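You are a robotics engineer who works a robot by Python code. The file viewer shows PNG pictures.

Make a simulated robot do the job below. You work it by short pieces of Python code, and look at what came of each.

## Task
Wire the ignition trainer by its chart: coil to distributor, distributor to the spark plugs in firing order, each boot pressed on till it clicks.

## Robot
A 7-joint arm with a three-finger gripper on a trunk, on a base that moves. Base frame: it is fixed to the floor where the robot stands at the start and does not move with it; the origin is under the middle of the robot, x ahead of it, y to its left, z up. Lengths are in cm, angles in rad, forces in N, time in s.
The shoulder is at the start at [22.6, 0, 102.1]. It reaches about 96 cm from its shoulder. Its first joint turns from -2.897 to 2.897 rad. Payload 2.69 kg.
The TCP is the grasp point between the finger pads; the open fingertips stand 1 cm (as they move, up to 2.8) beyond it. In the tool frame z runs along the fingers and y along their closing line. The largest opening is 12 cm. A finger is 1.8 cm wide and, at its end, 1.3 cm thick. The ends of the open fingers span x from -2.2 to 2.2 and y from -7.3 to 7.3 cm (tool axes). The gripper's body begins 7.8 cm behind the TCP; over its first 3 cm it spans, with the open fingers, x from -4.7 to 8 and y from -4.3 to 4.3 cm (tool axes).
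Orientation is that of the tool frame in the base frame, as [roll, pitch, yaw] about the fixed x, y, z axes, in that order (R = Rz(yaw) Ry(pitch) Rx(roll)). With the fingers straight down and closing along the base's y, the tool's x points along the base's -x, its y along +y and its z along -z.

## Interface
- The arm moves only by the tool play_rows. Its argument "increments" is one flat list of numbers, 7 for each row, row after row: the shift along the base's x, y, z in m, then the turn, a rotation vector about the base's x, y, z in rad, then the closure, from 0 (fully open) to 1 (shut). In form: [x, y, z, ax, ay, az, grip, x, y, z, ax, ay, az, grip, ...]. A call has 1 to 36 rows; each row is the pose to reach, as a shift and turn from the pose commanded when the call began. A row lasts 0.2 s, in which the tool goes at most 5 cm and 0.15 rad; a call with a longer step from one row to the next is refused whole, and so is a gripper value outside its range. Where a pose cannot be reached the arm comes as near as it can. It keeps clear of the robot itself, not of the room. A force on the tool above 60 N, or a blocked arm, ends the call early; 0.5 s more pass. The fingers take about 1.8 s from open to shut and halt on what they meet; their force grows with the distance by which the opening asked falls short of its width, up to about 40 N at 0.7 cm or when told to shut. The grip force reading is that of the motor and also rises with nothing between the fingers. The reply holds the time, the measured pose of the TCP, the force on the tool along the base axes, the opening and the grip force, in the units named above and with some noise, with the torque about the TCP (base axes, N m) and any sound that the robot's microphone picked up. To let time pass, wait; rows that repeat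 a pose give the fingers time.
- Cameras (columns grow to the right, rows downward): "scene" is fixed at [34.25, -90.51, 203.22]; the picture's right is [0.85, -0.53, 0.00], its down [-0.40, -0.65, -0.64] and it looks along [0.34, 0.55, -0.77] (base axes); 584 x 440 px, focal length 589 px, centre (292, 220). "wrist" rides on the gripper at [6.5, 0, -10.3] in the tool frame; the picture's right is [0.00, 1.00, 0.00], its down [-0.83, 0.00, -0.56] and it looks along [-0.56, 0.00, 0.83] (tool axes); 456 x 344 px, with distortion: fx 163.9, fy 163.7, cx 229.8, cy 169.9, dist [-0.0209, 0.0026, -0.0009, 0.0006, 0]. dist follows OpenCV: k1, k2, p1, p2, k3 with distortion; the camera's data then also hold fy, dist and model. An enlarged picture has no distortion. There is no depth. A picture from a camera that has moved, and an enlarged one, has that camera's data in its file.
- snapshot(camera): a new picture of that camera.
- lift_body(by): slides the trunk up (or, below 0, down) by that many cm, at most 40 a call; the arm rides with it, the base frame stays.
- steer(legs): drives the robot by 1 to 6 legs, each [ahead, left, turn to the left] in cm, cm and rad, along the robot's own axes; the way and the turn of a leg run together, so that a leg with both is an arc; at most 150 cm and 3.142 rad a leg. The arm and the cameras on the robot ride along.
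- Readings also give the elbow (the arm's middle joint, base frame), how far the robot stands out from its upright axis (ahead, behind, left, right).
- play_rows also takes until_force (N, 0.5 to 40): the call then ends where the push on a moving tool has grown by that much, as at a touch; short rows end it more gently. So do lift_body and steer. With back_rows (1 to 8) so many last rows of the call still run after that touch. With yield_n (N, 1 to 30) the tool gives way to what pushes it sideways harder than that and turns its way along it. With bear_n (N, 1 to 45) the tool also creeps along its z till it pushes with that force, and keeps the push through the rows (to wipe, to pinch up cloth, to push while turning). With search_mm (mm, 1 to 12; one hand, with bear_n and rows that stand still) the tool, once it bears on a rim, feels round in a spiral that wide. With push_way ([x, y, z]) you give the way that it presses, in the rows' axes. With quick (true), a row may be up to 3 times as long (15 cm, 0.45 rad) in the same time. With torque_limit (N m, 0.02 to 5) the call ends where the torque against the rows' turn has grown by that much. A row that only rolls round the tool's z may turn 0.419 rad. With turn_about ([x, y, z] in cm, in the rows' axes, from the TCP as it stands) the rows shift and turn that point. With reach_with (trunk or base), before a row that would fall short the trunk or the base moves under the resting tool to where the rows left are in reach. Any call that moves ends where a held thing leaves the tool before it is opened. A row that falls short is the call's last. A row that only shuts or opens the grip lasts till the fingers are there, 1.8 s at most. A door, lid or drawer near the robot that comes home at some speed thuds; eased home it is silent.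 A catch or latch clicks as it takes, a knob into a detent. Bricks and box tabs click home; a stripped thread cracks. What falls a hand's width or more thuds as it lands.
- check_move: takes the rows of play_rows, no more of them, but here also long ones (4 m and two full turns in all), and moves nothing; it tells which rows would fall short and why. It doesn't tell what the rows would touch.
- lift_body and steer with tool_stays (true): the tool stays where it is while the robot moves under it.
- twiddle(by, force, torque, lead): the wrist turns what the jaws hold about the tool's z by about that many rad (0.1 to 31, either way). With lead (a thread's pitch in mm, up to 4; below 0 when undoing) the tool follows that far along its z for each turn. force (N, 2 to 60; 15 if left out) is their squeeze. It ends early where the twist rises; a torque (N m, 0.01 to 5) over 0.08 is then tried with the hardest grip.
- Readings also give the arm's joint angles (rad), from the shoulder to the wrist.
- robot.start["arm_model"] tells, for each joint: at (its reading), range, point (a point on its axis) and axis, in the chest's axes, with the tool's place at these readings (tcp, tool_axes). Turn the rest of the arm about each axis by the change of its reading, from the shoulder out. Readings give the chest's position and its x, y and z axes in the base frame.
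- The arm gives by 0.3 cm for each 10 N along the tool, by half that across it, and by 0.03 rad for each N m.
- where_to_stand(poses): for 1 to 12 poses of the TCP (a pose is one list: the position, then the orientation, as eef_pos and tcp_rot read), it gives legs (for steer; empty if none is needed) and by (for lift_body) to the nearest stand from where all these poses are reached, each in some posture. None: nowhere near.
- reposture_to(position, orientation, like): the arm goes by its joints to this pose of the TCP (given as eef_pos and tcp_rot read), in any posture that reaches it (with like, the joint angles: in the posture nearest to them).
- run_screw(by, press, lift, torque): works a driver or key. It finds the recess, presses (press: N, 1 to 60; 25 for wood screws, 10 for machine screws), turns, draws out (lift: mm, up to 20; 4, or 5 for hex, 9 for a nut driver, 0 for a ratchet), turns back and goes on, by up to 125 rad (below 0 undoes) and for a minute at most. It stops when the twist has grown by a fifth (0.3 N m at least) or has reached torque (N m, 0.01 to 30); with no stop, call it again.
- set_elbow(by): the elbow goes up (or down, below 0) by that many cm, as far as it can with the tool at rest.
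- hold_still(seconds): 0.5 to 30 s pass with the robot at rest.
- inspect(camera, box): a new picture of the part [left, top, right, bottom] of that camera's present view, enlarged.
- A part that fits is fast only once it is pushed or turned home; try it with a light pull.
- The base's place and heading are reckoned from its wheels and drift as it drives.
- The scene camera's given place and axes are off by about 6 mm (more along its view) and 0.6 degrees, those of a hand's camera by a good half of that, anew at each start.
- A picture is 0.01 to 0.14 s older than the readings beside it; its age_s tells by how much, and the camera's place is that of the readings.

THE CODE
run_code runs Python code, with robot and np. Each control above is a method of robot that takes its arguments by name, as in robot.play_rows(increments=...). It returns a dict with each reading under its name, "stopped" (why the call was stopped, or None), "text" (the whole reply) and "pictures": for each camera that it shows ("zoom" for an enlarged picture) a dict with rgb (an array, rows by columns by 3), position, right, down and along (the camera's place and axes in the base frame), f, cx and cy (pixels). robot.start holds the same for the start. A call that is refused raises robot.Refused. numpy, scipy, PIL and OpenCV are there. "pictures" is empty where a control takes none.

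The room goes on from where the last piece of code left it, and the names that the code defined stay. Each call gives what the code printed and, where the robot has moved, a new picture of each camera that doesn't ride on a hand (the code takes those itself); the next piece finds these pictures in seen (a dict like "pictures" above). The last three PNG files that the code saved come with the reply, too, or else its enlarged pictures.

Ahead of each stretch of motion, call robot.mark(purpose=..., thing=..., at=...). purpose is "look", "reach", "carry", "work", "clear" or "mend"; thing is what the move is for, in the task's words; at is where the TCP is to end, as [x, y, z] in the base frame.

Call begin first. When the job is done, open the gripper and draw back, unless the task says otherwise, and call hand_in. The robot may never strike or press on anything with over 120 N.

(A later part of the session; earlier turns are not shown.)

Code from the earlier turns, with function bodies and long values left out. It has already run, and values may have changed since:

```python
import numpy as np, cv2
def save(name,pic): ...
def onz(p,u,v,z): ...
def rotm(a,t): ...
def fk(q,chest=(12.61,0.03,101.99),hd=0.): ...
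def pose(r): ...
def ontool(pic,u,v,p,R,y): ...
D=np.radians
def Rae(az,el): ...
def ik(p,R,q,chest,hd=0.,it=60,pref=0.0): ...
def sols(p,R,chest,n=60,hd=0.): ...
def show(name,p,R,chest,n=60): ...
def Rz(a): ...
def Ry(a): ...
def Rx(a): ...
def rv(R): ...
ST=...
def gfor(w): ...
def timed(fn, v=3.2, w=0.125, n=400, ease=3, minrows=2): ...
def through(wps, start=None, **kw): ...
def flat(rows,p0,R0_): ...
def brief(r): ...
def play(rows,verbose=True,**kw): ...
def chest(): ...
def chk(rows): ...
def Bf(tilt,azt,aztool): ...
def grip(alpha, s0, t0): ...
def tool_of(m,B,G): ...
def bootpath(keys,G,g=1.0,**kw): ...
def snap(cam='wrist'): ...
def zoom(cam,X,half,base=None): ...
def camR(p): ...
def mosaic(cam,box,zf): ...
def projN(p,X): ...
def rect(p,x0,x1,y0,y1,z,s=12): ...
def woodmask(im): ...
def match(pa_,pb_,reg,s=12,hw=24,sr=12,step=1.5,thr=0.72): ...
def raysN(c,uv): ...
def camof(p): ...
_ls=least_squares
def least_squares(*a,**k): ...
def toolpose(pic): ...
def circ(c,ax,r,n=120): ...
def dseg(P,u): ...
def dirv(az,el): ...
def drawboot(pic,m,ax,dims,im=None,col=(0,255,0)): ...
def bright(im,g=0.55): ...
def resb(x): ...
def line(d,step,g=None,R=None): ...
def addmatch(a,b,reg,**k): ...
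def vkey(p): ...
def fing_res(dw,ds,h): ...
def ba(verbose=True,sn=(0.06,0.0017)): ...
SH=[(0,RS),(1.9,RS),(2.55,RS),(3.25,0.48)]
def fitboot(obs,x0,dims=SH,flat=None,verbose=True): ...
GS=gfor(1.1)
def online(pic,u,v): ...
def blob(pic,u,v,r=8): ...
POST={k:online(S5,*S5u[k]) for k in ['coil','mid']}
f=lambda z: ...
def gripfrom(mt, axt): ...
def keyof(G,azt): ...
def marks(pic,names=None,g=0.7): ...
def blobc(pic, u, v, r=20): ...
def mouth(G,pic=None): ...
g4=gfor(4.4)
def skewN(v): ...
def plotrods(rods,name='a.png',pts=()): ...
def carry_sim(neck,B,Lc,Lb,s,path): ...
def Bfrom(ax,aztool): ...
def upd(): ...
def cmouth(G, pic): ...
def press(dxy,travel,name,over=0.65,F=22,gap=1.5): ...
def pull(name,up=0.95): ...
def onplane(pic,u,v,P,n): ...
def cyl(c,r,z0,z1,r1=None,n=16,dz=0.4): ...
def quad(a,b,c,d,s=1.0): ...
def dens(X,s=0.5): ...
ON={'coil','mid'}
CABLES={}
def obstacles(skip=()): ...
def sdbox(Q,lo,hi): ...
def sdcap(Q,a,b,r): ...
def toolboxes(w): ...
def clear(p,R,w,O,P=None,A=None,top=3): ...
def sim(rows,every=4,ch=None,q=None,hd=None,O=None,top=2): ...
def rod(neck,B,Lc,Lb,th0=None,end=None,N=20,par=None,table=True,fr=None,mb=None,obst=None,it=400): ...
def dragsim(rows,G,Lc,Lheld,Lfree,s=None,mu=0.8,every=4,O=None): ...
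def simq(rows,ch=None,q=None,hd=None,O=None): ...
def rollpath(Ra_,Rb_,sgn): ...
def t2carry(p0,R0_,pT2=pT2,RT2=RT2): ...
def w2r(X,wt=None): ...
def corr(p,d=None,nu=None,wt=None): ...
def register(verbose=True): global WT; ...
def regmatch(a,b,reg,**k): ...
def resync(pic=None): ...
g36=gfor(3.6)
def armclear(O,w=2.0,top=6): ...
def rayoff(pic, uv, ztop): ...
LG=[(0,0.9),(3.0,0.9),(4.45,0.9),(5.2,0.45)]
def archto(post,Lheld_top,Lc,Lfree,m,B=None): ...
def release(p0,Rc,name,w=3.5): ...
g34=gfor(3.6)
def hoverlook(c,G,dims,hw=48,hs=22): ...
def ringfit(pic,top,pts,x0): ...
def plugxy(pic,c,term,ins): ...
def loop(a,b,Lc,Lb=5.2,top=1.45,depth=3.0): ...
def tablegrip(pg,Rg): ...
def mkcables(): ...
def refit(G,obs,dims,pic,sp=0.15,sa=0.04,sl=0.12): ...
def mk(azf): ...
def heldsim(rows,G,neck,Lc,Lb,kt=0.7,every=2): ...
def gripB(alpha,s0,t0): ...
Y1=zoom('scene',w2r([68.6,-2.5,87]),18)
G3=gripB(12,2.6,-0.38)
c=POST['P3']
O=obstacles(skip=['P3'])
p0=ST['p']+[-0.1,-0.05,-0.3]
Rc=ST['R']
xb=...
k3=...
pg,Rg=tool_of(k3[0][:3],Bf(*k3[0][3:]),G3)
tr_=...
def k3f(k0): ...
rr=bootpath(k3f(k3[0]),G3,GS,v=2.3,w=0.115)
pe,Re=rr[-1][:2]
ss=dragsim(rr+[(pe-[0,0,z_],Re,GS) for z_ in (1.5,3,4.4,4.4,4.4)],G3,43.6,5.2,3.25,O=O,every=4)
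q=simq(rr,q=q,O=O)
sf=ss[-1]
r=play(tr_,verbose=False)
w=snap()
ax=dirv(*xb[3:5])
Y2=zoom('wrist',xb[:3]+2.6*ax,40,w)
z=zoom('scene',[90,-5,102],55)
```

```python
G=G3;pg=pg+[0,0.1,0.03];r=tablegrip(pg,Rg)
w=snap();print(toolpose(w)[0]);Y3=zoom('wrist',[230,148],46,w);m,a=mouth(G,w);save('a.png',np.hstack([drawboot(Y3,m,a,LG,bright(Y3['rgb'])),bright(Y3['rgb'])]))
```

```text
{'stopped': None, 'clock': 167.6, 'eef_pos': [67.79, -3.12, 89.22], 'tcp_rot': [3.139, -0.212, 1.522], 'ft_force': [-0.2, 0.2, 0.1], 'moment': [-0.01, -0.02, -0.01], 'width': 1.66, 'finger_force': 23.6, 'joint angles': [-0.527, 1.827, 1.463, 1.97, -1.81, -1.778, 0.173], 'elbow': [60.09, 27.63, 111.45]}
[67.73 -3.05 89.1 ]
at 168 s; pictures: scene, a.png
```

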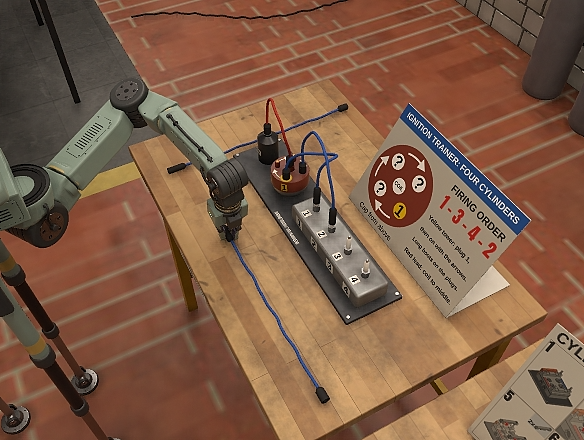

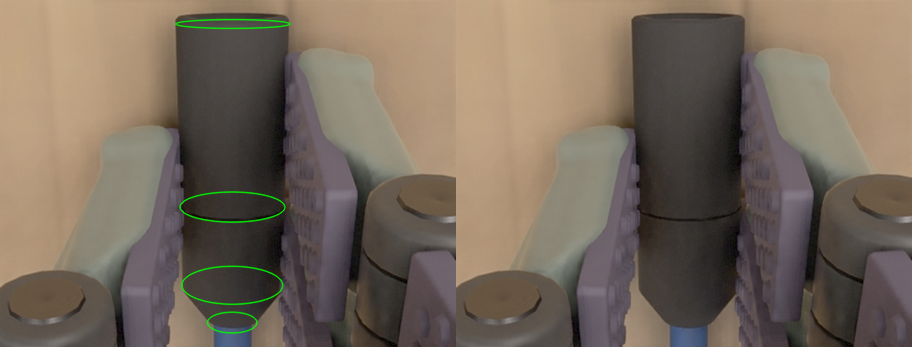

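```python
G=gripB(12,2.7,-0.44);GS=gfor(0.6)
rr=bootpath(k3f(keyof(G,-93)),G,GS,v=2.3,w=0.115);simq(rr,O=O)
robot.mark(purpose='carry',thing='lead for plug 3, long boot to plug 3',at=[round(float(v),1) for v in rr[-1][0]])
r=play([(ST['p'],ST['R'],GS)]+rr,verbose=False);print(brief(r));armclear(O)
X1,X2=hoverlook(c,G,LG,hw=60,hs=18);save('c.png',snap())
```

```text
n 29 fail [] 
  first [-0.53  1.83  1.45  1.97 -1.82 -1.78  0.17] 
  last  [-0.16  1.56  1.42  1.85 -0.26 -1.51 -1.4 ] elbow [ 64.  15. 102.] 
  min   [-0.75  1.56  0.92  1.85 -1.88 -1.81 -1.4 ] 
  max   [-0.16  1.92  1.45  2.3  -0.26 -1.32  0.18] max step 0.16
  clear ['0.7 f2b/table@0', '1.0 f1/table@0', '1.3 f2a/table@0', '4.3 f2a/P2@28', '4.4 k2/P2@28', '4.6 k2/cable_2@28', '4.7 f2a/cable_2@28']
{'stopped': None, 'clock': 174.1, 'eef_pos': [86.25, -25.33, 102.64], 'tcp_rot': [3.132, 1.356, 2.923], 'ft_force': [0.7, -0.3, -0.8], 'moment': [-0.01, -0.04, -0.02], 'width': 1.66, 'finger_force': 40.2, 'joint angles': [-0.161, 1.567, 1.426, 1.847, -0.258, -1.506, -1.412], 'elbow': [64.25, 15.35, 102.26]}
fk [ 86.26 -25.49 102.84] ['4.5 k2/P2', '4.5 f2a/P2', '4.7 k2/cable_2', '4.9 f2a/cable_2', '5.1 f2b/cable_2', '5.6 f2b/P2']
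mouth [ 88.36 -25.92  99.53] [0. 0. 1.] post [ 88.35 -25.73  98.05]
P3 [233.2  125.32]
P2 [96. 10.]
P3 [363.33 363.2 ]
at 175 s; pictures: scene, a.png, b.png, c.png
```

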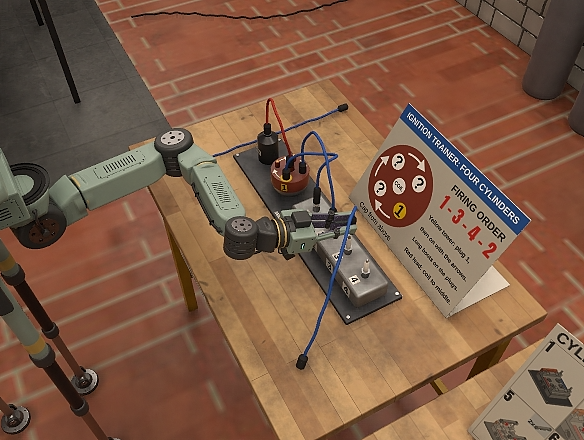

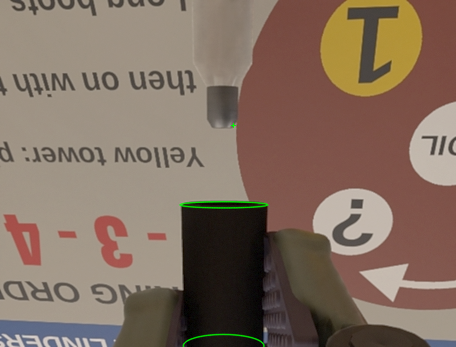

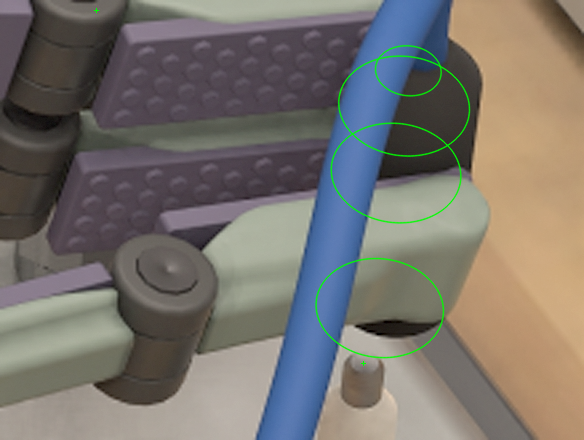

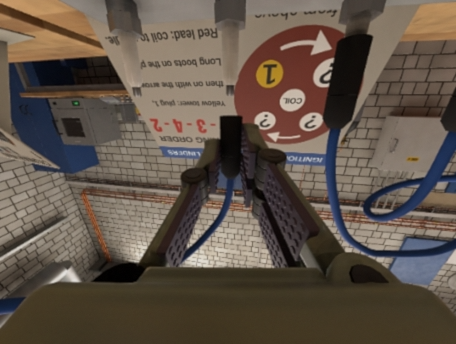

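```python
robot.mark(purpose='carry',thing='lead for plug 3, long boot to plug 3',at=[round(float(v),1) for v in ST['p']+[-0.42,0.03,-1]])
p1=ST['p']+[-0.42,0.03,-0.9];r=play([(ST['p']+(p1-ST['p'])*u,ST['R'],GS) for u in (0.3,0.75,1)],verbose=False)
w=snap();X1=zoom('wrist',c+[0,0,0.5],40,w);X5=zoom('scene',c+[0,0,1],9);save('a.png',bright(X1['rgb'],0.7));save('b.png',bright(X5['rgb'],0.6))
m,a=mouth(G,w);print(m,projN(corr(X5),c)[0],projN(corr(X5),np.r_[c[:2],m[2]])[0],X5['f']/projN(corr(X5),c)[1])
```

```text
[ 88.12 -25.84  98.71] [363.33 299.2 ] [366.77 270.83] 69.95945638143215
at 176 s; pictures: scene, a.png, b.png
```

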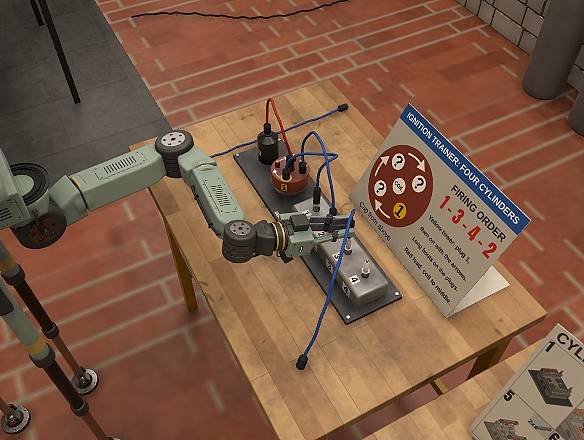

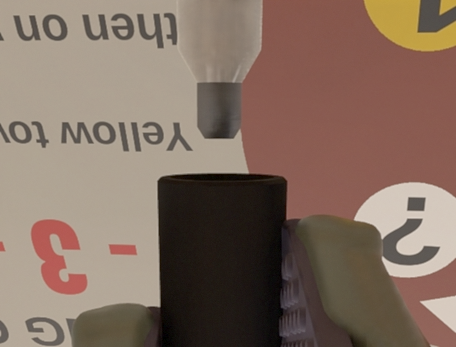

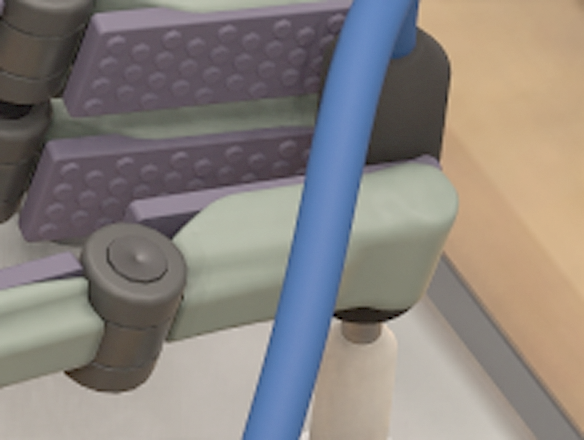

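```python
r=press([-0.02,-0.05],m[2]-95.1,'long boot onto plug 3',over=0.6,gap=0.9)
w=snap();print(mouth(G,w));armclear(obstacles(skip=['P3']))
X3=zoom('wrist',c-[0,0,2],60,w);save('a.png',bright(X3['rgb'],0.7))
```

```text
clock: 180.8
eef_pos: [85.8, -25.31, 98.24]
tcp_rot: [-3.133, 1.38, 2.937]
ft_force: [4.5, -2.4, 11.1]
moment: [-0.08, -0.32, -0.06]
width: 1.66
finger_force: 40.0
joint angles: [-0.171, 1.497, 1.508, 1.873, -0.148, -1.496, -1.473]
elbow: [64.13, 15.71, 99.89]
joints allow a turn about the tool's z of: [5.061, -2.618]
trunk travel left (down, up): [-59.7, 1.6]
robot x, y, heading: [5.6, 12.86, 0.004]
stands out: [83.6, 30.6, 30.6, 41.0]
chest position: [18.04, 12.67, 102.3]
chest axes: [[1.0, 0.0057, 0.0007], [-0.0057, 1.0, -0.0003], [-0.0007, 0.0003, 1.0]]
heard: snap
off [ 0.09 -0.03  0.52] ang 0.019
(array([ 88.09, -25.86,  95.  ]), array([-0.02,  0.01,  1.  ]))
fk [ 85.71 -25.5   98.11] ['3.9 f2a/block', '4.3 k2/P2', '4.4 f1/P4', '4.6 f2b/P2', '4.6 f2a/P2', '4.6 k2/block']
at 181 s; pictures: scene, a.png
```

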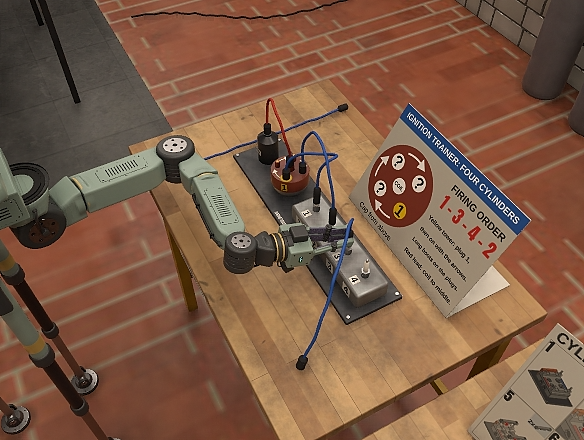

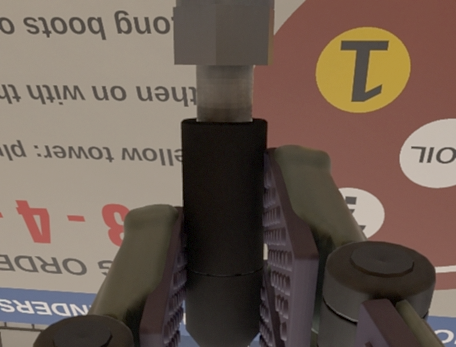

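```python
r=pull('long boot on plug 3',0.85);print(mouth(G));ON.add('P3')
Z7=zoom('scene',[302,362],13);save('a.png',bright(Z7['rgb']));Z8=zoom('scene',[325,295],100);save('b.png',Z8)
```

```text
clock: 181.8
eef_pos: [85.84, -25.33, 98.29]
tcp_rot: [3.133, 1.36, 2.924]
ft_force: [1.9, -2.0, -2.3]
mean force: [2.44, -1.49, -2.53]
 []
off [ 0.13 -0.05 -0.28]
(array([ 88.02, -25.79,  95.02]), array([-0.,  0.,  1.]))
at 182 s; pictures: scene, a.png, b.png
```

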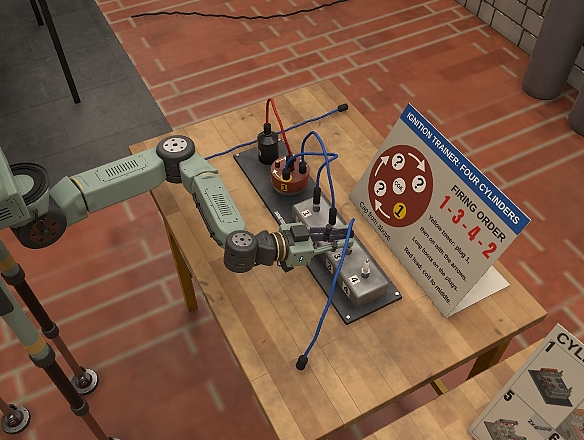

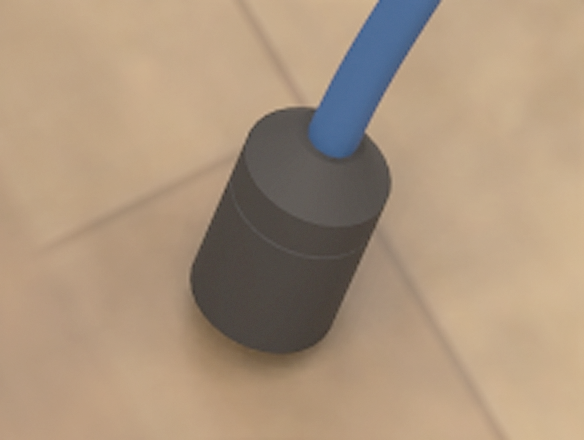

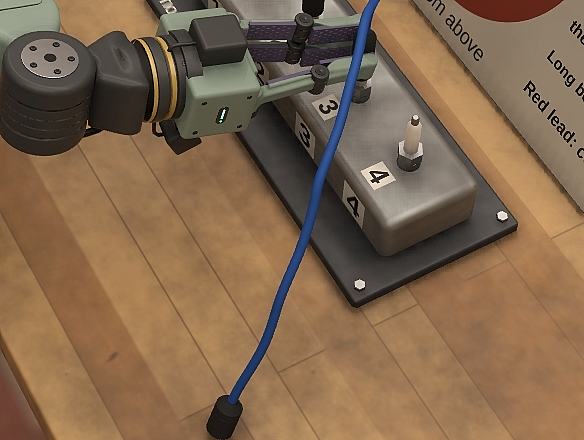

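```python
p1=ST['p']+[0.1,-0.06,0.2];r=play([(p1,ST['R'],GS)]*3,verbose=False);print(r['text'].split('moment')[0],mouth(G)[0])
def fitstand(obs,x0,dims):
    C=dict(m=dims[0],seam=dims[1],sh=dims[2],n=dims[3],cab=(dims[3][0],0.355))
    def f(x):
        m=x[:3];ax=dirv(x[3],x[4]);out=[]
        for pic,k,pts in obs:
            c_=corr(pic);uv,z=projN(c_,circ(m+C[k][0]*ax,ax,C[k][1]));out+=[dseg(uv,np.array(u))*z.mean()/c_['f'] for u in pts]
        return np.r_[out,(x[2]-86.05-dims[0][1]*np.cos(D(x[4])))*0.7]
    s=_ls(f,x0);print('boot',s.x,'max res %.2f'%np.abs(s.fun).max());return s.x
oZ7=[(Z7,'m',[(191,280),(278,353),(225,333),(325,335)]),(Z7,'seam',[(232,192),(270,243),(320,258),(357,253)]),(Z7,'sh',[(391,182),(335,226),(246,155),(300,107),(280,207)]),(Z7,'cab',[(309,132),(340,157),(362,143)])]
xb=fitstand(oZ7,[*onz(corr(Z7),265,295,86.4),10,65],SH);ax=dirv(*xb[3:5]);print(ax);save('a.png',drawboot(Z7,xb[:3],ax,SH,bright(Z7['rgb'])))
CABLES['3']=archto(POST['P3'],2.2,43.6,3.25,xb[:3])['X'][:-1];O=obstacles()
G3s=grip(25,2.4,-0.75);pg,Rg=tool_of(xb[:3],Bfrom(ax,0),G3s);print(pg,Rg[:,2],clear(pg,Rg,3.6,{},top=2))
p0=ST['p']+[0,0,-0.5];Rc=ST['R'];F_,ang,ro=rollpath(Rc,Rg,1);print(np.degrees([ang,ro]))
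tr_=through([(p0-Rc[:,2]*4.5+[0,0,1],Rc,g4),([72,-25,102],F_(0.4,0.3),g4),([63,-36,100],F_(0.85,0.8),g4),(pg-Rg[:,2]*5,Rg,g4)],start=(p0,Rc,gfor(3.4)),v=2.6,w=0.145)
q=simq(tr_,O=O);q=simq([(pg,Rg,g36)],q=q)
c=POST['T3']
def k3s(k0,azf=-28): return [k0,[k0[0]+0.5,k0[1]+1.5,91,k0[3],k0[4],k0[5]],[70,-28,100,20,k0[4]-15,-5],[74,-8,104,12,-30,-12],[81.5,5.5,102,4,-60,azf+3],[c[0],c[1],c[2]+1.5,0,-60,azf]]
r2=bootpath(k3s([*xb[:3],90-xb[4],xb[3],0]),G3s,GS,v=2.5,w=0.11);pe,Re=r2[-1][:2];simq(r2+[(pe-[0,0,3.3],Re,GS)],q=q,O=obstacles(skip=['3','T3']))
```

```text
clock: 182.5
eef_pos: [85.89, -25.3, 98.3]
tcp_rot: [3.125, 1.351, 2.919]
ft_force: [0.0, 2.8, -9.3]
mean force: [-0.03, 1.92, -8.4]
 [ 88.11 -25.73  94.98]
boot [ 65.06 -42.65  86.43  10.37  67.69] max res 0.03
[0.37 0.07 0.93]
[ 64.77 -42.38  90.38] [ 0.68 -0.04 -0.73] ['1.0 f2b/table', '1.5 f1/table']
[ 35.58 169.85]
 n 26 fail [] 
  first [-0.18  1.5   1.49  1.89 -0.18 -1.52 -1.46] 
  last  [ 0.51  1.94  1.73  1.51 -1.24 -1.7   1.13] elbow [ 56.  -7. 115.] 
  min   [-0.18  1.5   1.43  1.51 -1.24 -1.82 -1.46] 
  max   [ 0.51  2.01  1.73  2.09 -0.18 -1.52  1.13] max step 0.14
  clear ['0.8 f2b/P3@0', '0.9 f2a/P3@0', '1.0 f1/P3@0', '1.3 f2b/cable_3@0', '2.1 f2a/cable_3@22', '2.8 f1/cable_3@25', '4.7 f2b/table@25']
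 n 1 fail [] 
  first [ 0.49  1.88  1.78  1.47 -1.18 -1.63  1.16] 
  last  [ 0.49  1.88  1.78  1.47 -1.18 -1.63  1.16] elbow [ 57.  -7. 113.] 
  min   [ 0.49  1.88  1.78  1.47 -1.18 -1.63  1.16] 
  max   [ 0.49  1.88  1.78  1.47 -1.18 -1.63  1.16] max step 0.00
 n 31 fail [] 
  first [ 0.49  1.89  1.77  1.47 -1.19 -1.63  1.17] 
  last  [-1.15  1.4   1.32  2.18 -0.96 -0.9   2.49] elbow [46. 44. 97.] 
  min   [-1.16  1.4   1.07  1.47 -1.32 -1.68  1.17] 
  max   [ 0.49  2.1   1.77  2.36 -0.96 -0.9   2.49] max step 0.11
  clear ['0.4 f2b/cap@30', '0.6 f2a/cable_red@28', '0.6 f2a/mid@30', '1.4 f2a/T1@30', '1.6 f2a/cable_1@28', '1.6 f2b/table@0', '2.2 f1/table@0']
at 183 s; pictures: scene, a.png
```

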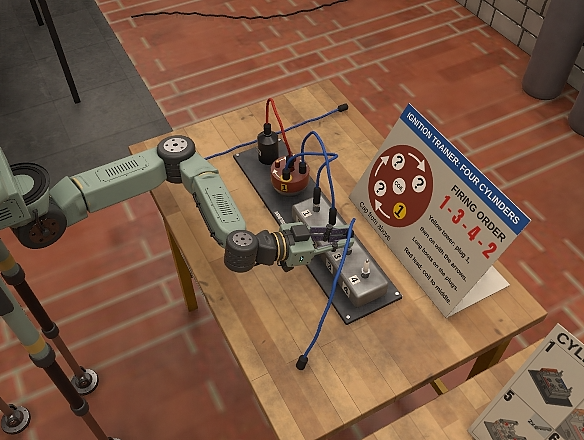

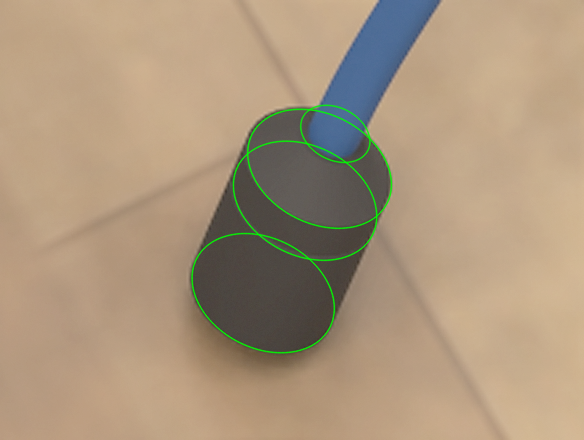

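```python
G3s=grip(20,2.45,-0.68);pg,Rg=tool_of(xb[:3],Bfrom(ax,2),G3s);F_,ang,ro=rollpath(Rc,Rg,1)
p0=ST['p']+[0,0,-0.5]
tr_=through([(p0-Rc[:,2]*4.5+[0,0,1],Rc,g4),([71,-25,102],F_(0.4,0.3),g4),([61.5,-35,99],F_(0.85,0.8),g4),(pg-Rg[:,2]*5,Rg,g4)],start=(p0,Rc,gfor(3.4)),v=2.6,w=0.145)
q=simq(tr_,O=O)
r=release(p0,Rc,'long boot on plug 3',3.4)
robot.mark(purpose='reach',thing='lead for plug 3, short boot',at=[round(float(v),1) for v in pg])
r=play(tr_,verbose=False);print(brief(r))
w=snap();print(toolpose(w)[0],ST['p']);V1=zoom('wrist',xb[:3]+1.6*ax,26,w);V2=zoom('scene',xb[:3]+1.6*ax,13)
save('a.png',np.hstack([drawboot(V1,xb[:3],ax,SH,bright(V1['rgb'])),bright(V1['rgb'])]));save('b.png',drawboot(V2,xb[:3],ax,SH,bright(V2['rgb'])))
```

```text
n 26 fail [] 
  first [-0.18  1.5   1.49  1.89 -0.18 -1.52 -1.46] 
  last  [ 0.57  1.94  1.8   1.5  -1.2  -1.74  1.08] elbow [ 55.  -8. 115.] 
  min   [-0.18  1.5   1.45  1.5  -1.21 -1.88 -1.46] 
  max   [ 0.57  2.02  1.8   2.11 -0.18 -1.52  1.08] max step 0.15
  clear ['0.8 f2b/P3@0', '0.9 f2a/P3@0', '1.0 f1/P3@0', '1.3 f2b/cable_3@0', '2.6 f2a/cable_3@22', '3.1 f1/cable_3@25', '4.3 f2b/table@25']
{'stopped': None, 'clock': 189.0, 'eef_pos': [60.89, -42.56, 93.49], 'tcp_rot': [3.068, -0.839, 0.099], 'ft_force': [-0.8, 0.2, -0.1], 'moment': [0.02, -0.03, -0.04], 'width': 4.41, 'finger_force': 0.0, 'joint angles': [0.583, 1.946, 1.815, 1.491, -1.208, -1.735, 1.079], 'elbow': [54.62, -8.31, 114.85]}
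[ 60.97 -42.59  93.37] [ 60.84 -42.44  93.63]
at 189 s; pictures: scene, a.png, b.png
```

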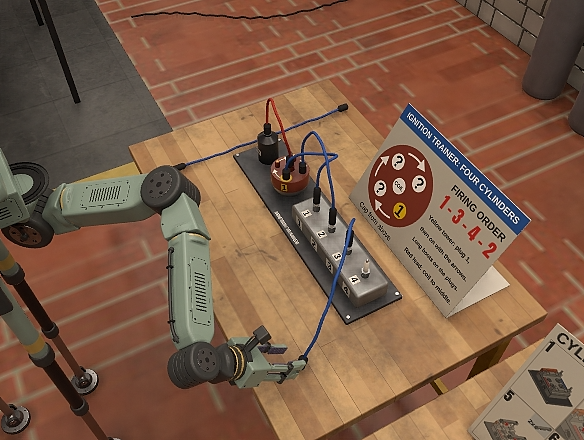

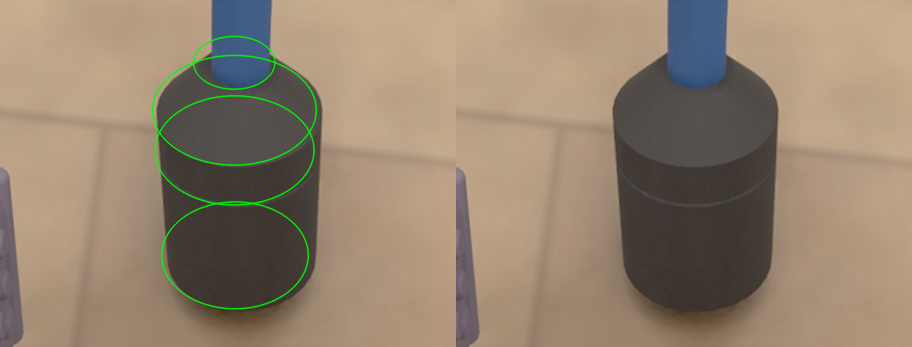

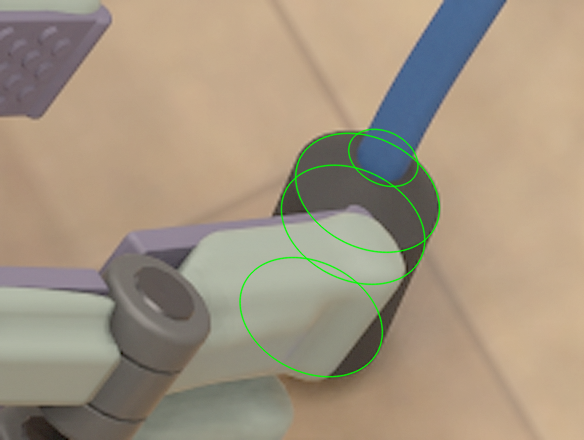

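```python
ST['p']=ST['p']+[0.08,-0.12,-0.17];G=G3s;pg=pg+[0,-0.08,0]
rr=through([(pg-Rg[:,2]*3.0,Rg,g4),(pg,Rg,g34)],v=1.5)
r=play(rr+[(pg,Rg,g34),(pg,Rg,GS),(pg,Rg,GS)],verbose=False);print(brief(r))
w=snap();V3=zoom('wrist',[230,155],36,w);m,a=mouth(G,w);print(m,xb[:3]);save('a.png',np.hstack([drawboot(V3,m,a,SH,bright(V3['rgb'])),bright(V3['rgb'],0.45)]))
```

```text
{'stopped': None, 'clock': 191.6, 'eef_pos': [64.49, -42.45, 90.45], 'tcp_rot': [3.066, -0.837, 0.103], 'ft_force': [0.4, 0.2, 0.2], 'moment': [0.0, 0.0, 0.0], 'width': 2.02, 'finger_force': 39.5, 'joint angles': [0.552, 1.892, 1.847, 1.456, -1.148, -1.669, 1.105], 'elbow': [55.83, -8.19, 112.74]}
[ 65.01 -42.74  86.46] [ 65.06 -42.65  86.43]
at 192 s; pictures: scene, a.png
```

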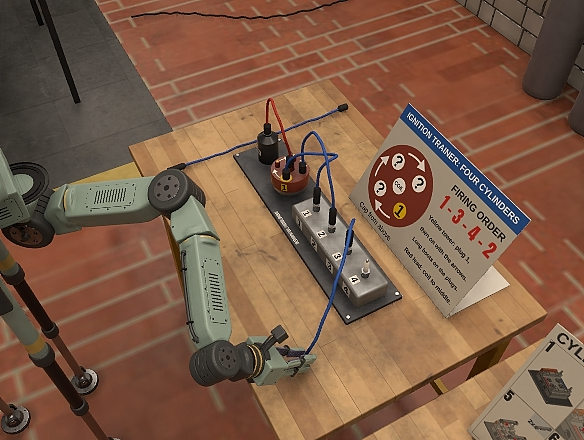

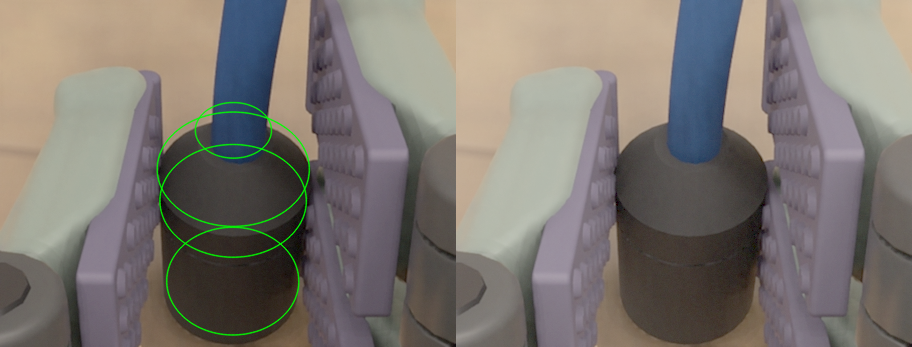

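```python
G=refit(G,[(V3,'m',[(163,288),(297,288),(230,343),(185,328),(275,328)]),(V3,'seam',[(233,265),(195,257),(270,257)]),(V3,'sh',[(160,178),(312,178),(236,235),(190,223),(283,223)]),(V3,'cab',[(212,140),(266,140),(238,162)])],SH,V3)
r2=bootpath(k3s(keyof(G,10),-30),G,GS,v=2.4,w=0.11);pe,Re=r2[-1][:2];O=obstacles(skip=['3','T3']);simq(r2+[(pe-[0,0,3.3],Re,GS)],O=O)
rws=r2+[(pe-[0,0,3.3],Re,GS)]
out=heldsim(rws,G,POST['P3']+[0,0,2.2],43.6,3.25,1.0)
for s_,(p,R,_) in list(zip(out,rws[::-1][::2][::-1]))[::2]:
    Xd=dens(s_['X'][:-1]);Q=(Xd[:-6]-p)@R;dg=min((sdbox(Q,*b).min(),k) for k,b in toolboxes(2).items());dd=min((np.min(np.linalg.norm(Xd[8:-4,None]-X[None,::2],axis=2))-0.4-r_,k) for k,(X,r_) in O.items() if k!='P3')
    print(p.round(0),'hand %.1f %s'%dg,'env %.1f %s'%dd)
plotrods([CABLES[k] for k in ('red','2','1')]+[s_['X'] for s_ in out[::5]]+[out[-1]['X']])
```

```text
shift [-0.09 -0.04 -0.07] deg [0.07 1.8 ] max 1.0
 n 32 fail [] 
  first [ 0.55  1.9   1.84  1.45 -1.15 -1.67  1.11] 
  last  [-1.2   1.41  1.39  2.2  -0.89 -0.74  2.43] elbow [44. 45. 97.] 
  min   [-1.23  1.41  1.11  1.45 -1.26 -1.7   1.11] 
  max   [ 0.55  2.14  1.84  2.41 -0.89 -0.74  2.43] max step 0.12
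  clear ['0.4 f2a/cable_red@30', '0.5 f2b/cap@31', '0.9 f2a/mid@31', '1.5 f2a/T1@31', '1.5 f2b/table@0', '1.8 f2a/cable_1@30', '1.9 f2b/cable_red@30']
kt 1.0 twist deg -155 x 87.3 88.4 top 110.7
[ 65. -42.  92.] hand 1.4 f2a env 7.5 cable_2
[ 67. -37.  99.] hand 1.3 f2a env 7.2 cable_2
[ 69. -29. 103.] hand 1.3 f2a env 7.0 cable_2
[ 71. -20. 106.] hand 1.3 f2a env 7.0 cable_2
[ 72. -11. 108.] hand 1.4 f2a env 6.9 cable_2
[ 75.  -3. 107.] hand 1.3 f2a env 6.6 cable_2
[ 79.   5. 106.] hand 1.2 f2a env 3.5 cable_2
[ 85.   7. 101.] hand 1.2 f2a env -0.3 cable_red
at 192 s; pictures: a.png
```

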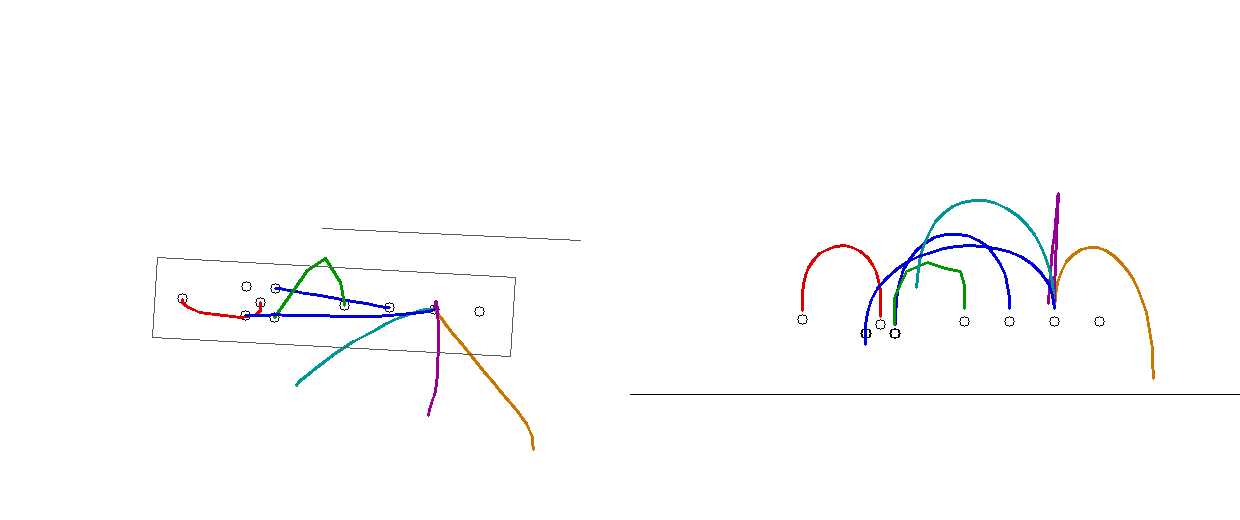

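```python
k0=keyof(G,10)
kk=[k0,[k0[0]+0.3,k0[1]+1.5,91,k0[3],k0[4],k0[5]],[67,-27,99,22,0,-5],[73.5,-8,103.5,14,-30,-12],[81.5,6,102,4,-60,-27],[c[0]-0.1,c[1]-0.1,c[2]+1.5,0,-60,-30]]
rr=bootpath(kk,G,GS,v=2.4,w=0.11);simq(rr,O=O)
robot.mark(purpose='carry',thing='lead for plug 3, short boot to its tower',at=[round(float(v),1) for v in rr[-1][0]])
r=play(rr,verbose=False);print(brief(r))
X1,X2=hoverlook(c,G,SH)
```

```text
n 31 fail [] 
  first [ 0.55  1.9   1.84  1.45 -1.15 -1.67  1.11] 
  last  [-1.18  1.44  1.31  2.19 -0.97 -0.79  2.45] elbow [45. 45. 99.] 
  min   [-1.23  1.44  1.11  1.45 -1.3  -1.71  1.11] 
  max   [ 0.55  2.11  1.84  2.41 -0.97 -0.79  2.45] max step 0.12
  clear ['0.5 f2a/cable_red@30', '1.5 f2b/table@0', '1.7 f2a/cable_1@30', '2.0 f2b/cable_red@30', '2.0 f2b/mid@30', '2.2 f1/table@0', '2.9 f1/cable_red@28']
{'stopped': None, 'clock': 198.3, 'eef_pos': [85.63, 6.67, 101.04], 'tcp_rot': [3.067, -1.221, -0.443], 'ft_force': [0.5, 0.4, -0.7], 'moment': [0.04, 0.04, -0.04], 'width': 1.96, 'finger_force': 39.9, 'joint angles': [-1.159, 1.358, 1.262, 2.19, -0.97, -0.855, 2.52], 'elbow': [45.11, 43.87, 96.13]}
mouth [87.21  5.76 97.53] [-0. -0.  1.] post [87.36  5.74 96.08]
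mid [278.61  41.56]
T1 [412.41 118.82]
T3 [229.39 193.32]
T4 [143.22  46.7 ]
mid [542.18 316.89]
T3 [377.17 333.77]
at 199 s; pictures: scene, a.png, b.png
```

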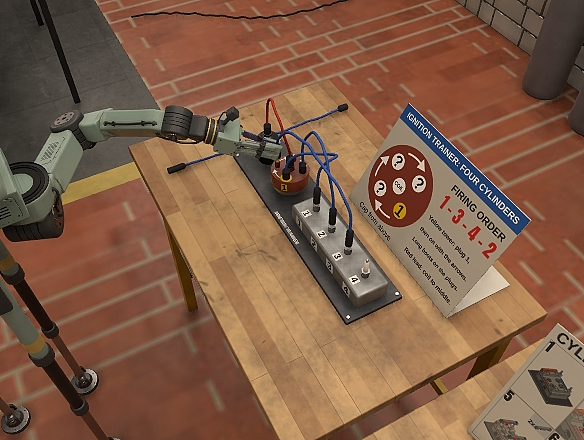

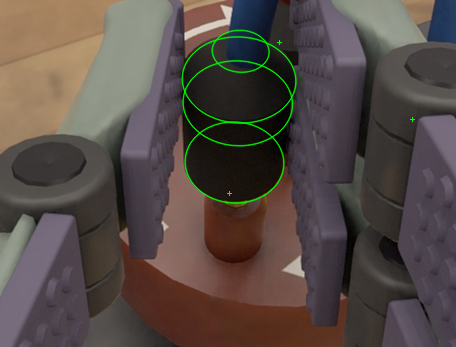

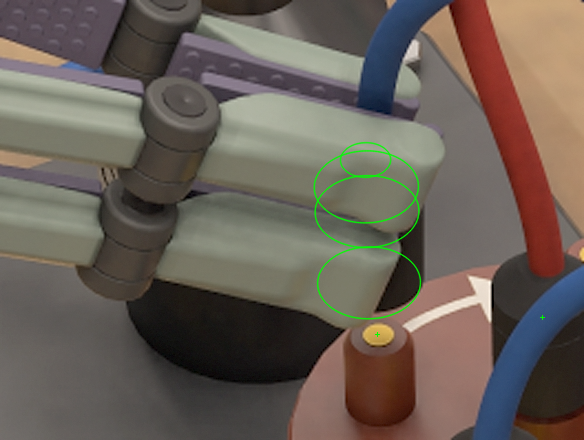

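```python
def towerxy(pic,c,dot,base):
    c_=corr(pic,None,np.zeros(6));out=[]
    for (s_,r_),uv in zip([(-0.06,0.31),(-1.82,0.68)],(dot,base)):
        if uv is None: continue
        X=onz(c_,*uv,c[2]+s_);d=X[:2]-c_['position'][:2];out.append(X[:2]+r_*d/np.linalg.norm(d))
    print('tower by rings',out);return np.mean(out,0)
m,a=mouth(G,X1);txy=towerxy(X1,c,(235,209),(233,262));print(txy-m[:2],c[:2]-m[:2])
```

```text
tower by rings [array([87.24,  5.64]), array([87.23,  5.61])]
[ 0.04 -0.13] [ 0.16 -0.02]
at 199 s; pictures: none, as the robot has not moved
```

```python
r=press([0.05,-0.13],m[2]-94.25,'short boot onto the tower for plug 3',over=0.65,gap=1.45)
w=snap();print(mouth(G,w));armclear(O)
X3=zoom('wrist',c,45,w);save('a.png',bright(X3['rgb'],0.6));X4=zoom('scene',c,22);save('b.png',bright(X4['rgb'],0.7))
```

```text
clock: 202.7
eef_pos: [85.6, 6.51, 97.76]
tcp_rot: [3.071, -1.235, -0.444]
ft_force: [0.4, -0.1, 12.2]
moment: [-0.11, -0.2, -0.03]
width: 1.96
finger_force: 39.7
joint angles: [-1.18, 1.286, 1.335, 2.208, -0.876, -0.817, 2.525]
elbow: [44.18, 43.53, 92.96]
joints allow a turn about the tool's z of: [2.094, -6.283]
trunk travel left (down, up): [-60.1, 1.2]
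robot x, y, heading: [5.6, 12.86, 0.004]
stands out: [83.7, 30.6, 38.5, 30.6]
chest position: [17.91, 12.66, 102.53]
chest axes: [[1.0, 0.0057, 0.001], [-0.0057, 1.0, -0.0001], [-0.001, 0.0001, 1.0]]
heard: snap
off [-0.17  0.05  0.68] ang 0.017
(array([87.15,  5.73, 94.28]), array([-0.02,  0.  ,  1.  ]))
fk [85.45  6.48 97.64] ['0.4 f2b/cap', '1.1 f2a/mid', '1.3 f2a/T1', '1.4 f2b/T1', '1.5 f2a/cable_red', '1.5 f1/cap']
at 203 s; pictures: scene, a.png, b.png
```

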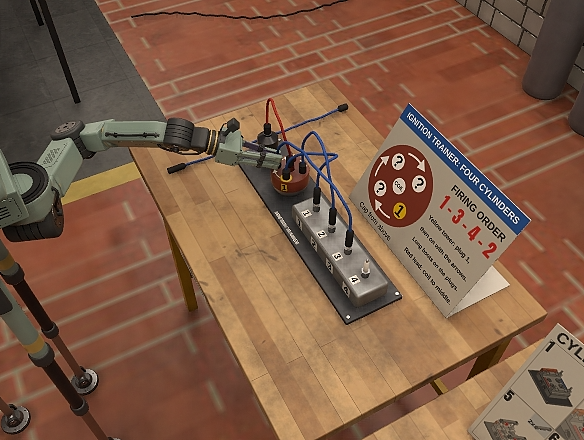

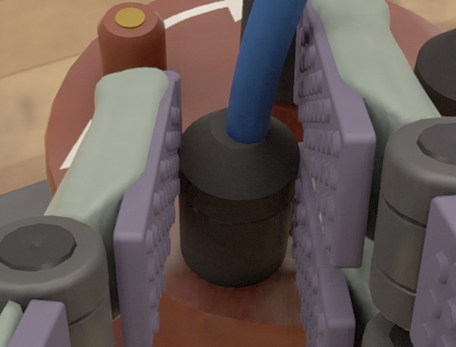

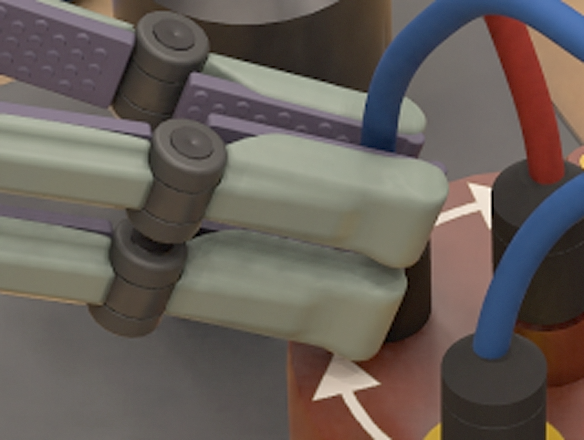

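```python
r=pull('short boot on the tower for plug 3',1.02);print(mouth(G));ON.add('T3')
CABLES['3']=out[-1]['X'][:-1]
Y1=zoom('scene',w2r([67.5,26.3,87]),16);save('b.png',bright(Y1['rgb']))
G4=grip(12,2.7,-0.44);c=POST['P4'];O=obstacles(skip=['P4'])
def k4f(k0): return [k0,[k0[0]-0.3,k0[1],92.5,87,k0[4],k0[5]+2],[63,28,110,55,0,3],[62,27,124,34,25,6],[68,8,125,30,75,2],[77,-14,121,28,98,-3],[85,-29,110,13,108,-6],[c[0],c[1],c[2]+1.5,0,108,-6]]
rr=bootpath(k4f([64.7,26.3,86.94,90,-3,-3]),G4,GS,v=2.6,w=0.115);pe,Re=rr[-1][:2]
ss=dragsim(rr+[(pe-[0,0,z_],Re,GS) for z_ in (1.5,3,4.4,4.4,4.4)],G4,49.7,5.2,3.25,O=O,every=3)
plotrods(list(CABLES.values())+[s['X'] for s in ss[::7]]+[ss[-1]['X']])
p0=ST['p']+[-0.1,0.03,-0.33];Rc=ST['R']
tr_=through([(p0-Rc[:,2]*4.5+[0,0,0.3],Rc,g4),([74,18,100],Rae(-12,55),g4),(rr[0][0]+[0,0,3.0],rr[0][1],g36)],start=(p0,Rc,gfor(3.4)),v=2.6,w=0.135)
q=simq(tr_,O=obstacles());q=simq(rr,q=q,O=O)
```

```text
clock: 203.7
eef_pos: [85.59, 6.51, 97.8]
tcp_rot: [3.063, -1.208, -0.44]
ft_force: [-2.2, 2.2, -9.5]
mean force: [-1.36, 1.49, -8.4]
 []
off [-0.18  0.05 -0.3 ]
(array([87.1 ,  5.75, 94.38]), array([ 0.01, -0.01,  1.  ]))
0 neck [70. 26. 88.] free mouth [122.7  23.3  86.8] tilt 93 az 177 2.5 board hand 3.3 f2a
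3 neck [69. 26. 94.] free mouth [121.1  23.3  86.8] tilt 93 az 177 2.5 board hand 3.3 f2a
6 neck [ 69.  27. 102.] free mouth [117.5  23.5  86.7] tilt 92 az 176 3.4 board hand 3.3 f2a
9 neck [ 68.  28. 110.] free mouth [112.3  24.1  86.7] tilt 80 az 174 5.1 board hand 3.2 f2a
12 neck [ 66.  28. 119.] free mouth [104.5  25.2  86.7] tilt 58 az 172 5.4 board hand 3.2 f2a
15 neck [ 65.  28. 127.] free mouth [87.5 35.4 86.7] tilt 17 az -163 12.6 board hand 3.3 f2a
18 neck [ 65.  24. 129.] free mouth [76.4 35.  86.8] tilt 2 az -135 13.6 board hand 3.5 f2a
21 neck [ 67.  17. 129.] free mouth [73.7 29.9 86.8] tilt 2 az -116 11.3 board hand 3.6 f2a
24 neck [ 69.   9. 129.] free mouth [72.4 23.7 86.9] tilt 1 az -103 10.1 board hand 3.6 f2a
27 neck [ 71.   2. 129.] free mouth [72.3 20.8 87. ] tilt 10 az -90 10.0 board hand 3.6 f2a
30 neck [ 74.  -5. 127.] free mouth [72.3 20.3 87.8] tilt 23 az -86 10.0 board hand 3.5 f2a
33 neck [ 77. -12. 126.] free mouth [72.4 19.4 89.3] tilt 37 az -82 10.0 board hand 3.5 f2a
36 neck [ 80. -18. 123.] free mouth [73.2 14.8 88.5] tilt 42 az -80 8.8 board hand 3.5 f2a
39 neck [ 82. -24. 119.] free mouth [74.2 10.2 86.8] tilt 46 az -77 7.2 board hand 3.4 f2a
42 neck [ 85. -29. 114.] free mouth [74.7  8.3 86.7] tilt 56 az -74 5.4 cable_3 hand 3.4 f2a
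45 neck [ 87. -32. 107.] free mouth [74.8  7.6 86.7] tilt 69 az -73 3.1 cable_3 hand 3.4 f2a
48 neck [ 88. -33. 103.] free mouth [74.9  7.5 86.6] tilt 78 az -72 2.4 cable_3 hand 3.4 f2a
51 neck [ 88. -33. 100.] free mouth [74.8  7.7 86.6] tilt 89 az -72 2.1 cable_3 hand 3.4 f2a
52 neck [ 88. -33. 100.] free mouth [74.8  7.8 86.6] tilt 89 az -72 2.1 cable_3 hand 3.4 f2a
 n 17 fail [] 
  first [-1.19  1.31  1.32  2.22 -0.91 -0.84  2.52] 
  last  [-1.25  1.81  1.39  1.87 -1.97 -1.84  2.52] elbow [ 42.  45. 112.] 
  min   [-1.38  1.31  1.12  1.87 -1.97 -1.84  2.41] 
  max   [-1.19  1.81  1.39  2.36 -0.91 -0.84  2.53] max step 0.11
  clear ['0.5 f1/T3@0', '0.8 f2b/cap@0', '1.1 f2b/T3@0', '1.2 f1/cable_3@0', '3.1 f2a/cable_3@2', '3.7 f2a/table@16', '4.0 f1/table@16']
 n 48 fail [] 
  first [-1.25  1.77  1.44  1.9  -1.92 -1.8   2.51] 
  last  [ 0.13  1.93  1.8   1.58 -0.56 -1.48  1.37] elbow [ 61.   5. 114.] 
  min   [-1.67  1.77  0.45  1.58 -1.99 -1.84  1.08] 
  max   [ 0.13  2.16  1.8   2.3  -0.56 -1.19  2.51] max step 0.15
  clear ['0.7 f2a/table@0', '1.0 f1/table@0', '1.2 f2b/table@0', '4.7 f1/P3@47', '4.7 f1/cable_3@44', '4.7 k2/table@0', '5.2 k1/cable_3@46']
at 204 s; pictures: scene, b.png, a.png
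```

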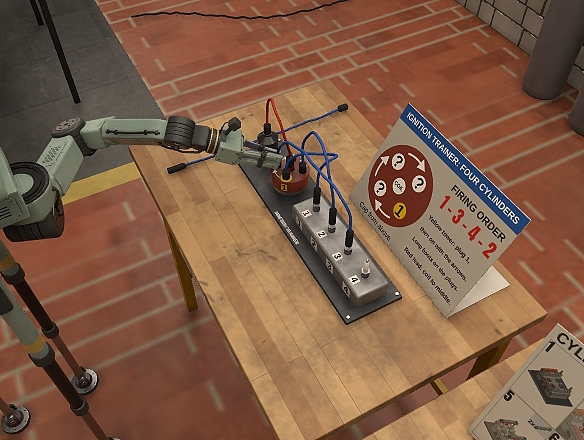

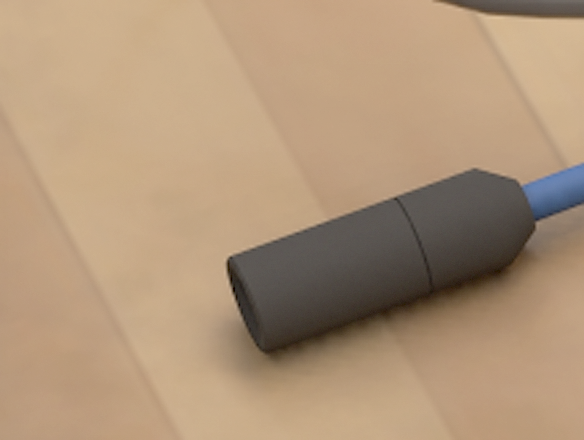

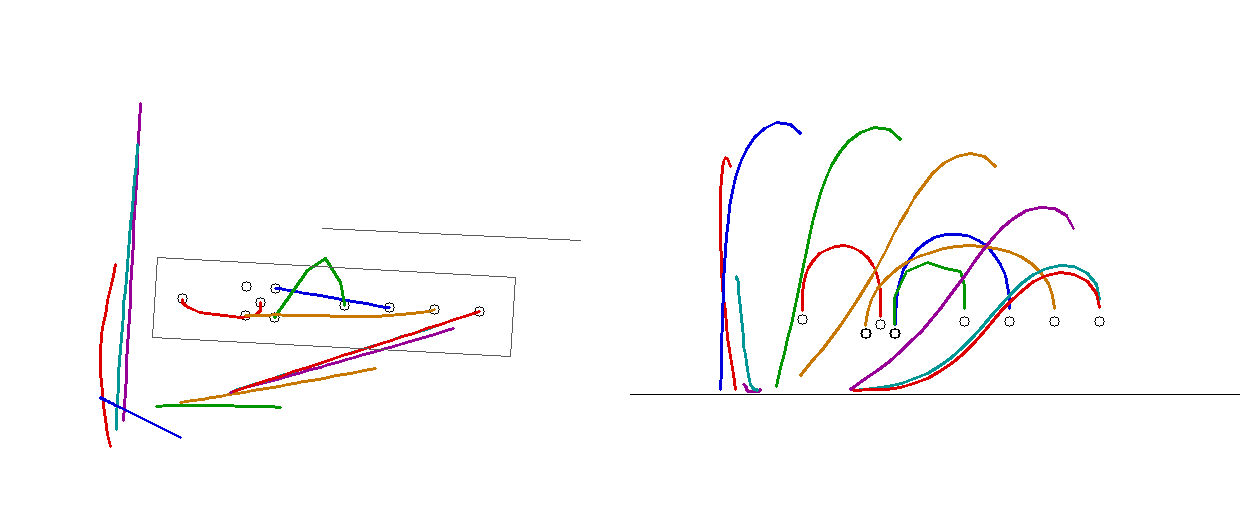

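```python
c4=POST['T4'];O4=obstacles(skip=['T4']);G4s=grip(12,2.45,-0.46)
for az in [-105,-112,-120,-128,-135,-142]:
    p,R=tool_of(c4-[0,0,1.8],Rz(az),G4s);p2=p+[0,0,3.3];print(az,clear(p,R,3.2,O4,top=4),clear(p2,R,2,O4,top=2),(p-23.5*R[:,2]).round(0))
ks=[[74.8,7.7,87,90,-72,-72],[74.8,7,93,86,-72,-72],[73,2,108,55,-72,-72],[73,-3,119,30,-68,-78]]
ra=bootpath(ks,G4s,GS,v=2.5,w=0.115)
q,ok,P=ik(*ra[0][:2],[-0.7,1.8,1.4,1.8,1.3,1.7,0.2],*chest());q=simq(ra,q=q,O=O4)
for dx,dy in [(15,4),(18,6)]:
    kb=[[73+dx,-3+dy,119,30,-80,-78],[96,2,116,22,-100,-100],[97,5,106,8,-105,-120],[94.5,6.5,99.5,2,-100,-126],[c4[0],c4[1],c4[2]+1.5,0,-100,-126]]
    rb=bootpath(kb,G4s,GS,v=2.2,w=0.115);ch=np.array(chest()[0])+[dx,dy,0];simq(rb+[(rb[-1][0]-[0,0,3.3],rb[-1][1],GS)],q=q,ch=ch,O=O4)
```

```text
-105 ['-0.4 body/coil', '-0.2 body/coilbody', '0.0 k2/coilbody', '0.2 k2/coil'] ['0.2 body/coil', '0.3 body/cable_red'] [ 99.  30. 102.]
-112 ['0.3 f2b/cap', '0.5 body/coilbody', '0.6 body/coil', '0.9 k2/coilbody'] ['1.0 body/coil', '1.6 body/cable_red'] [102.  29. 102.]
-120 ['0.3 f2b/cap', '1.2 f2a/T3', '1.3 f2b/T3', '1.5 f2a/mid'] ['2.1 f2b/mid', '2.2 f2b/T3'] [105.  27. 102.]
-128 ['0.3 f2b/cap', '1.5 f2a/T3', '1.6 f1/cap', '1.6 f2b/T3'] ['2.3 f2b/mid', '2.5 f2a/cable_3'] [108.  25. 102.]
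-135 ['0.3 f2b/cap', '1.6 f1/cap', '1.8 f2a/T3', '2.0 f2b/T3'] ['2.4 f2b/mid', '2.5 f1/mid'] [110.  23. 102.]
-142 ['0.3 f2b/cap', '1.6 f1/cap', '1.7 f1/T2', '2.1 f1/mid'] ['2.4 f1/mid', '2.5 f2b/mid'] [112.  21. 102.]
 n 17 fail [] 
  first [-0.64  1.83  1.52  1.75  1.34  1.78  0.15] 
  last  [-0.78  1.8   0.79  1.59  0.96  1.51  0.16] elbow [ 54.  35. 113.] 
  min   [-0.83  1.8   0.79  1.59  0.96  1.51  0.15] 
  max   [-0.64  1.91  1.52  1.75  1.34  1.81  0.18] max step 0.06
  clear ['0.7 f2a/table@0', '1.0 f1/table@0', '1.2 f2b/table@0', '3.8 f1/board@0', '6.5 body/cable_3@4', '6.9 body/cable_red@4', '6.9 cam/cable_3@4']
 n 18 fail [] 
  first [-0.78  1.79  0.78  1.61  1.    1.51  0.25] 
  last  [-0.61  1.24  1.    1.14  0.68  1.92  1.29] elbow [73. 34. 92.] 
  min   [-0.78  1.24  0.78  0.86  0.64  1.51  0.25] 
  max   [-0.45  1.79  1.    1.61  1.    2.01  1.29] max step 0.13
  clear ['-0.6 elbow/table@17', '0.3 f2b/cap@17', '1.6 f1/cap@17', '1.6 f2a/mid@17', '2.3 f2b/mid@16', '2.4 f2a/cable_3@16', '2.4 f2b/T3@16']
 n 18 fail [] 
  first [-0.77  1.79  0.78  1.61  0.99  1.51  0.25] 
  last  [-0.61  1.11  0.89  1.32  0.77  1.89  1.16] elbow [75. 36. 88.] 
  min   [-0.77  1.11  0.78  1.09  0.73  1.51  0.25] 
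  max   [-0.5   1.79  0.89  1.61  0.99  1.95  1.16] max step 0.12
  clear ['-4.5 elbow/table@17', '0.3 f2b/cap@17', '1.6 f1/cap@17', '1.6 f2a/mid@17', '2.3 f2b/mid@16', '2.4 f2a/cable_3@16', '2.4 f2b/T3@16']
at 204 s; pictures: none, as the robot has not moved
```

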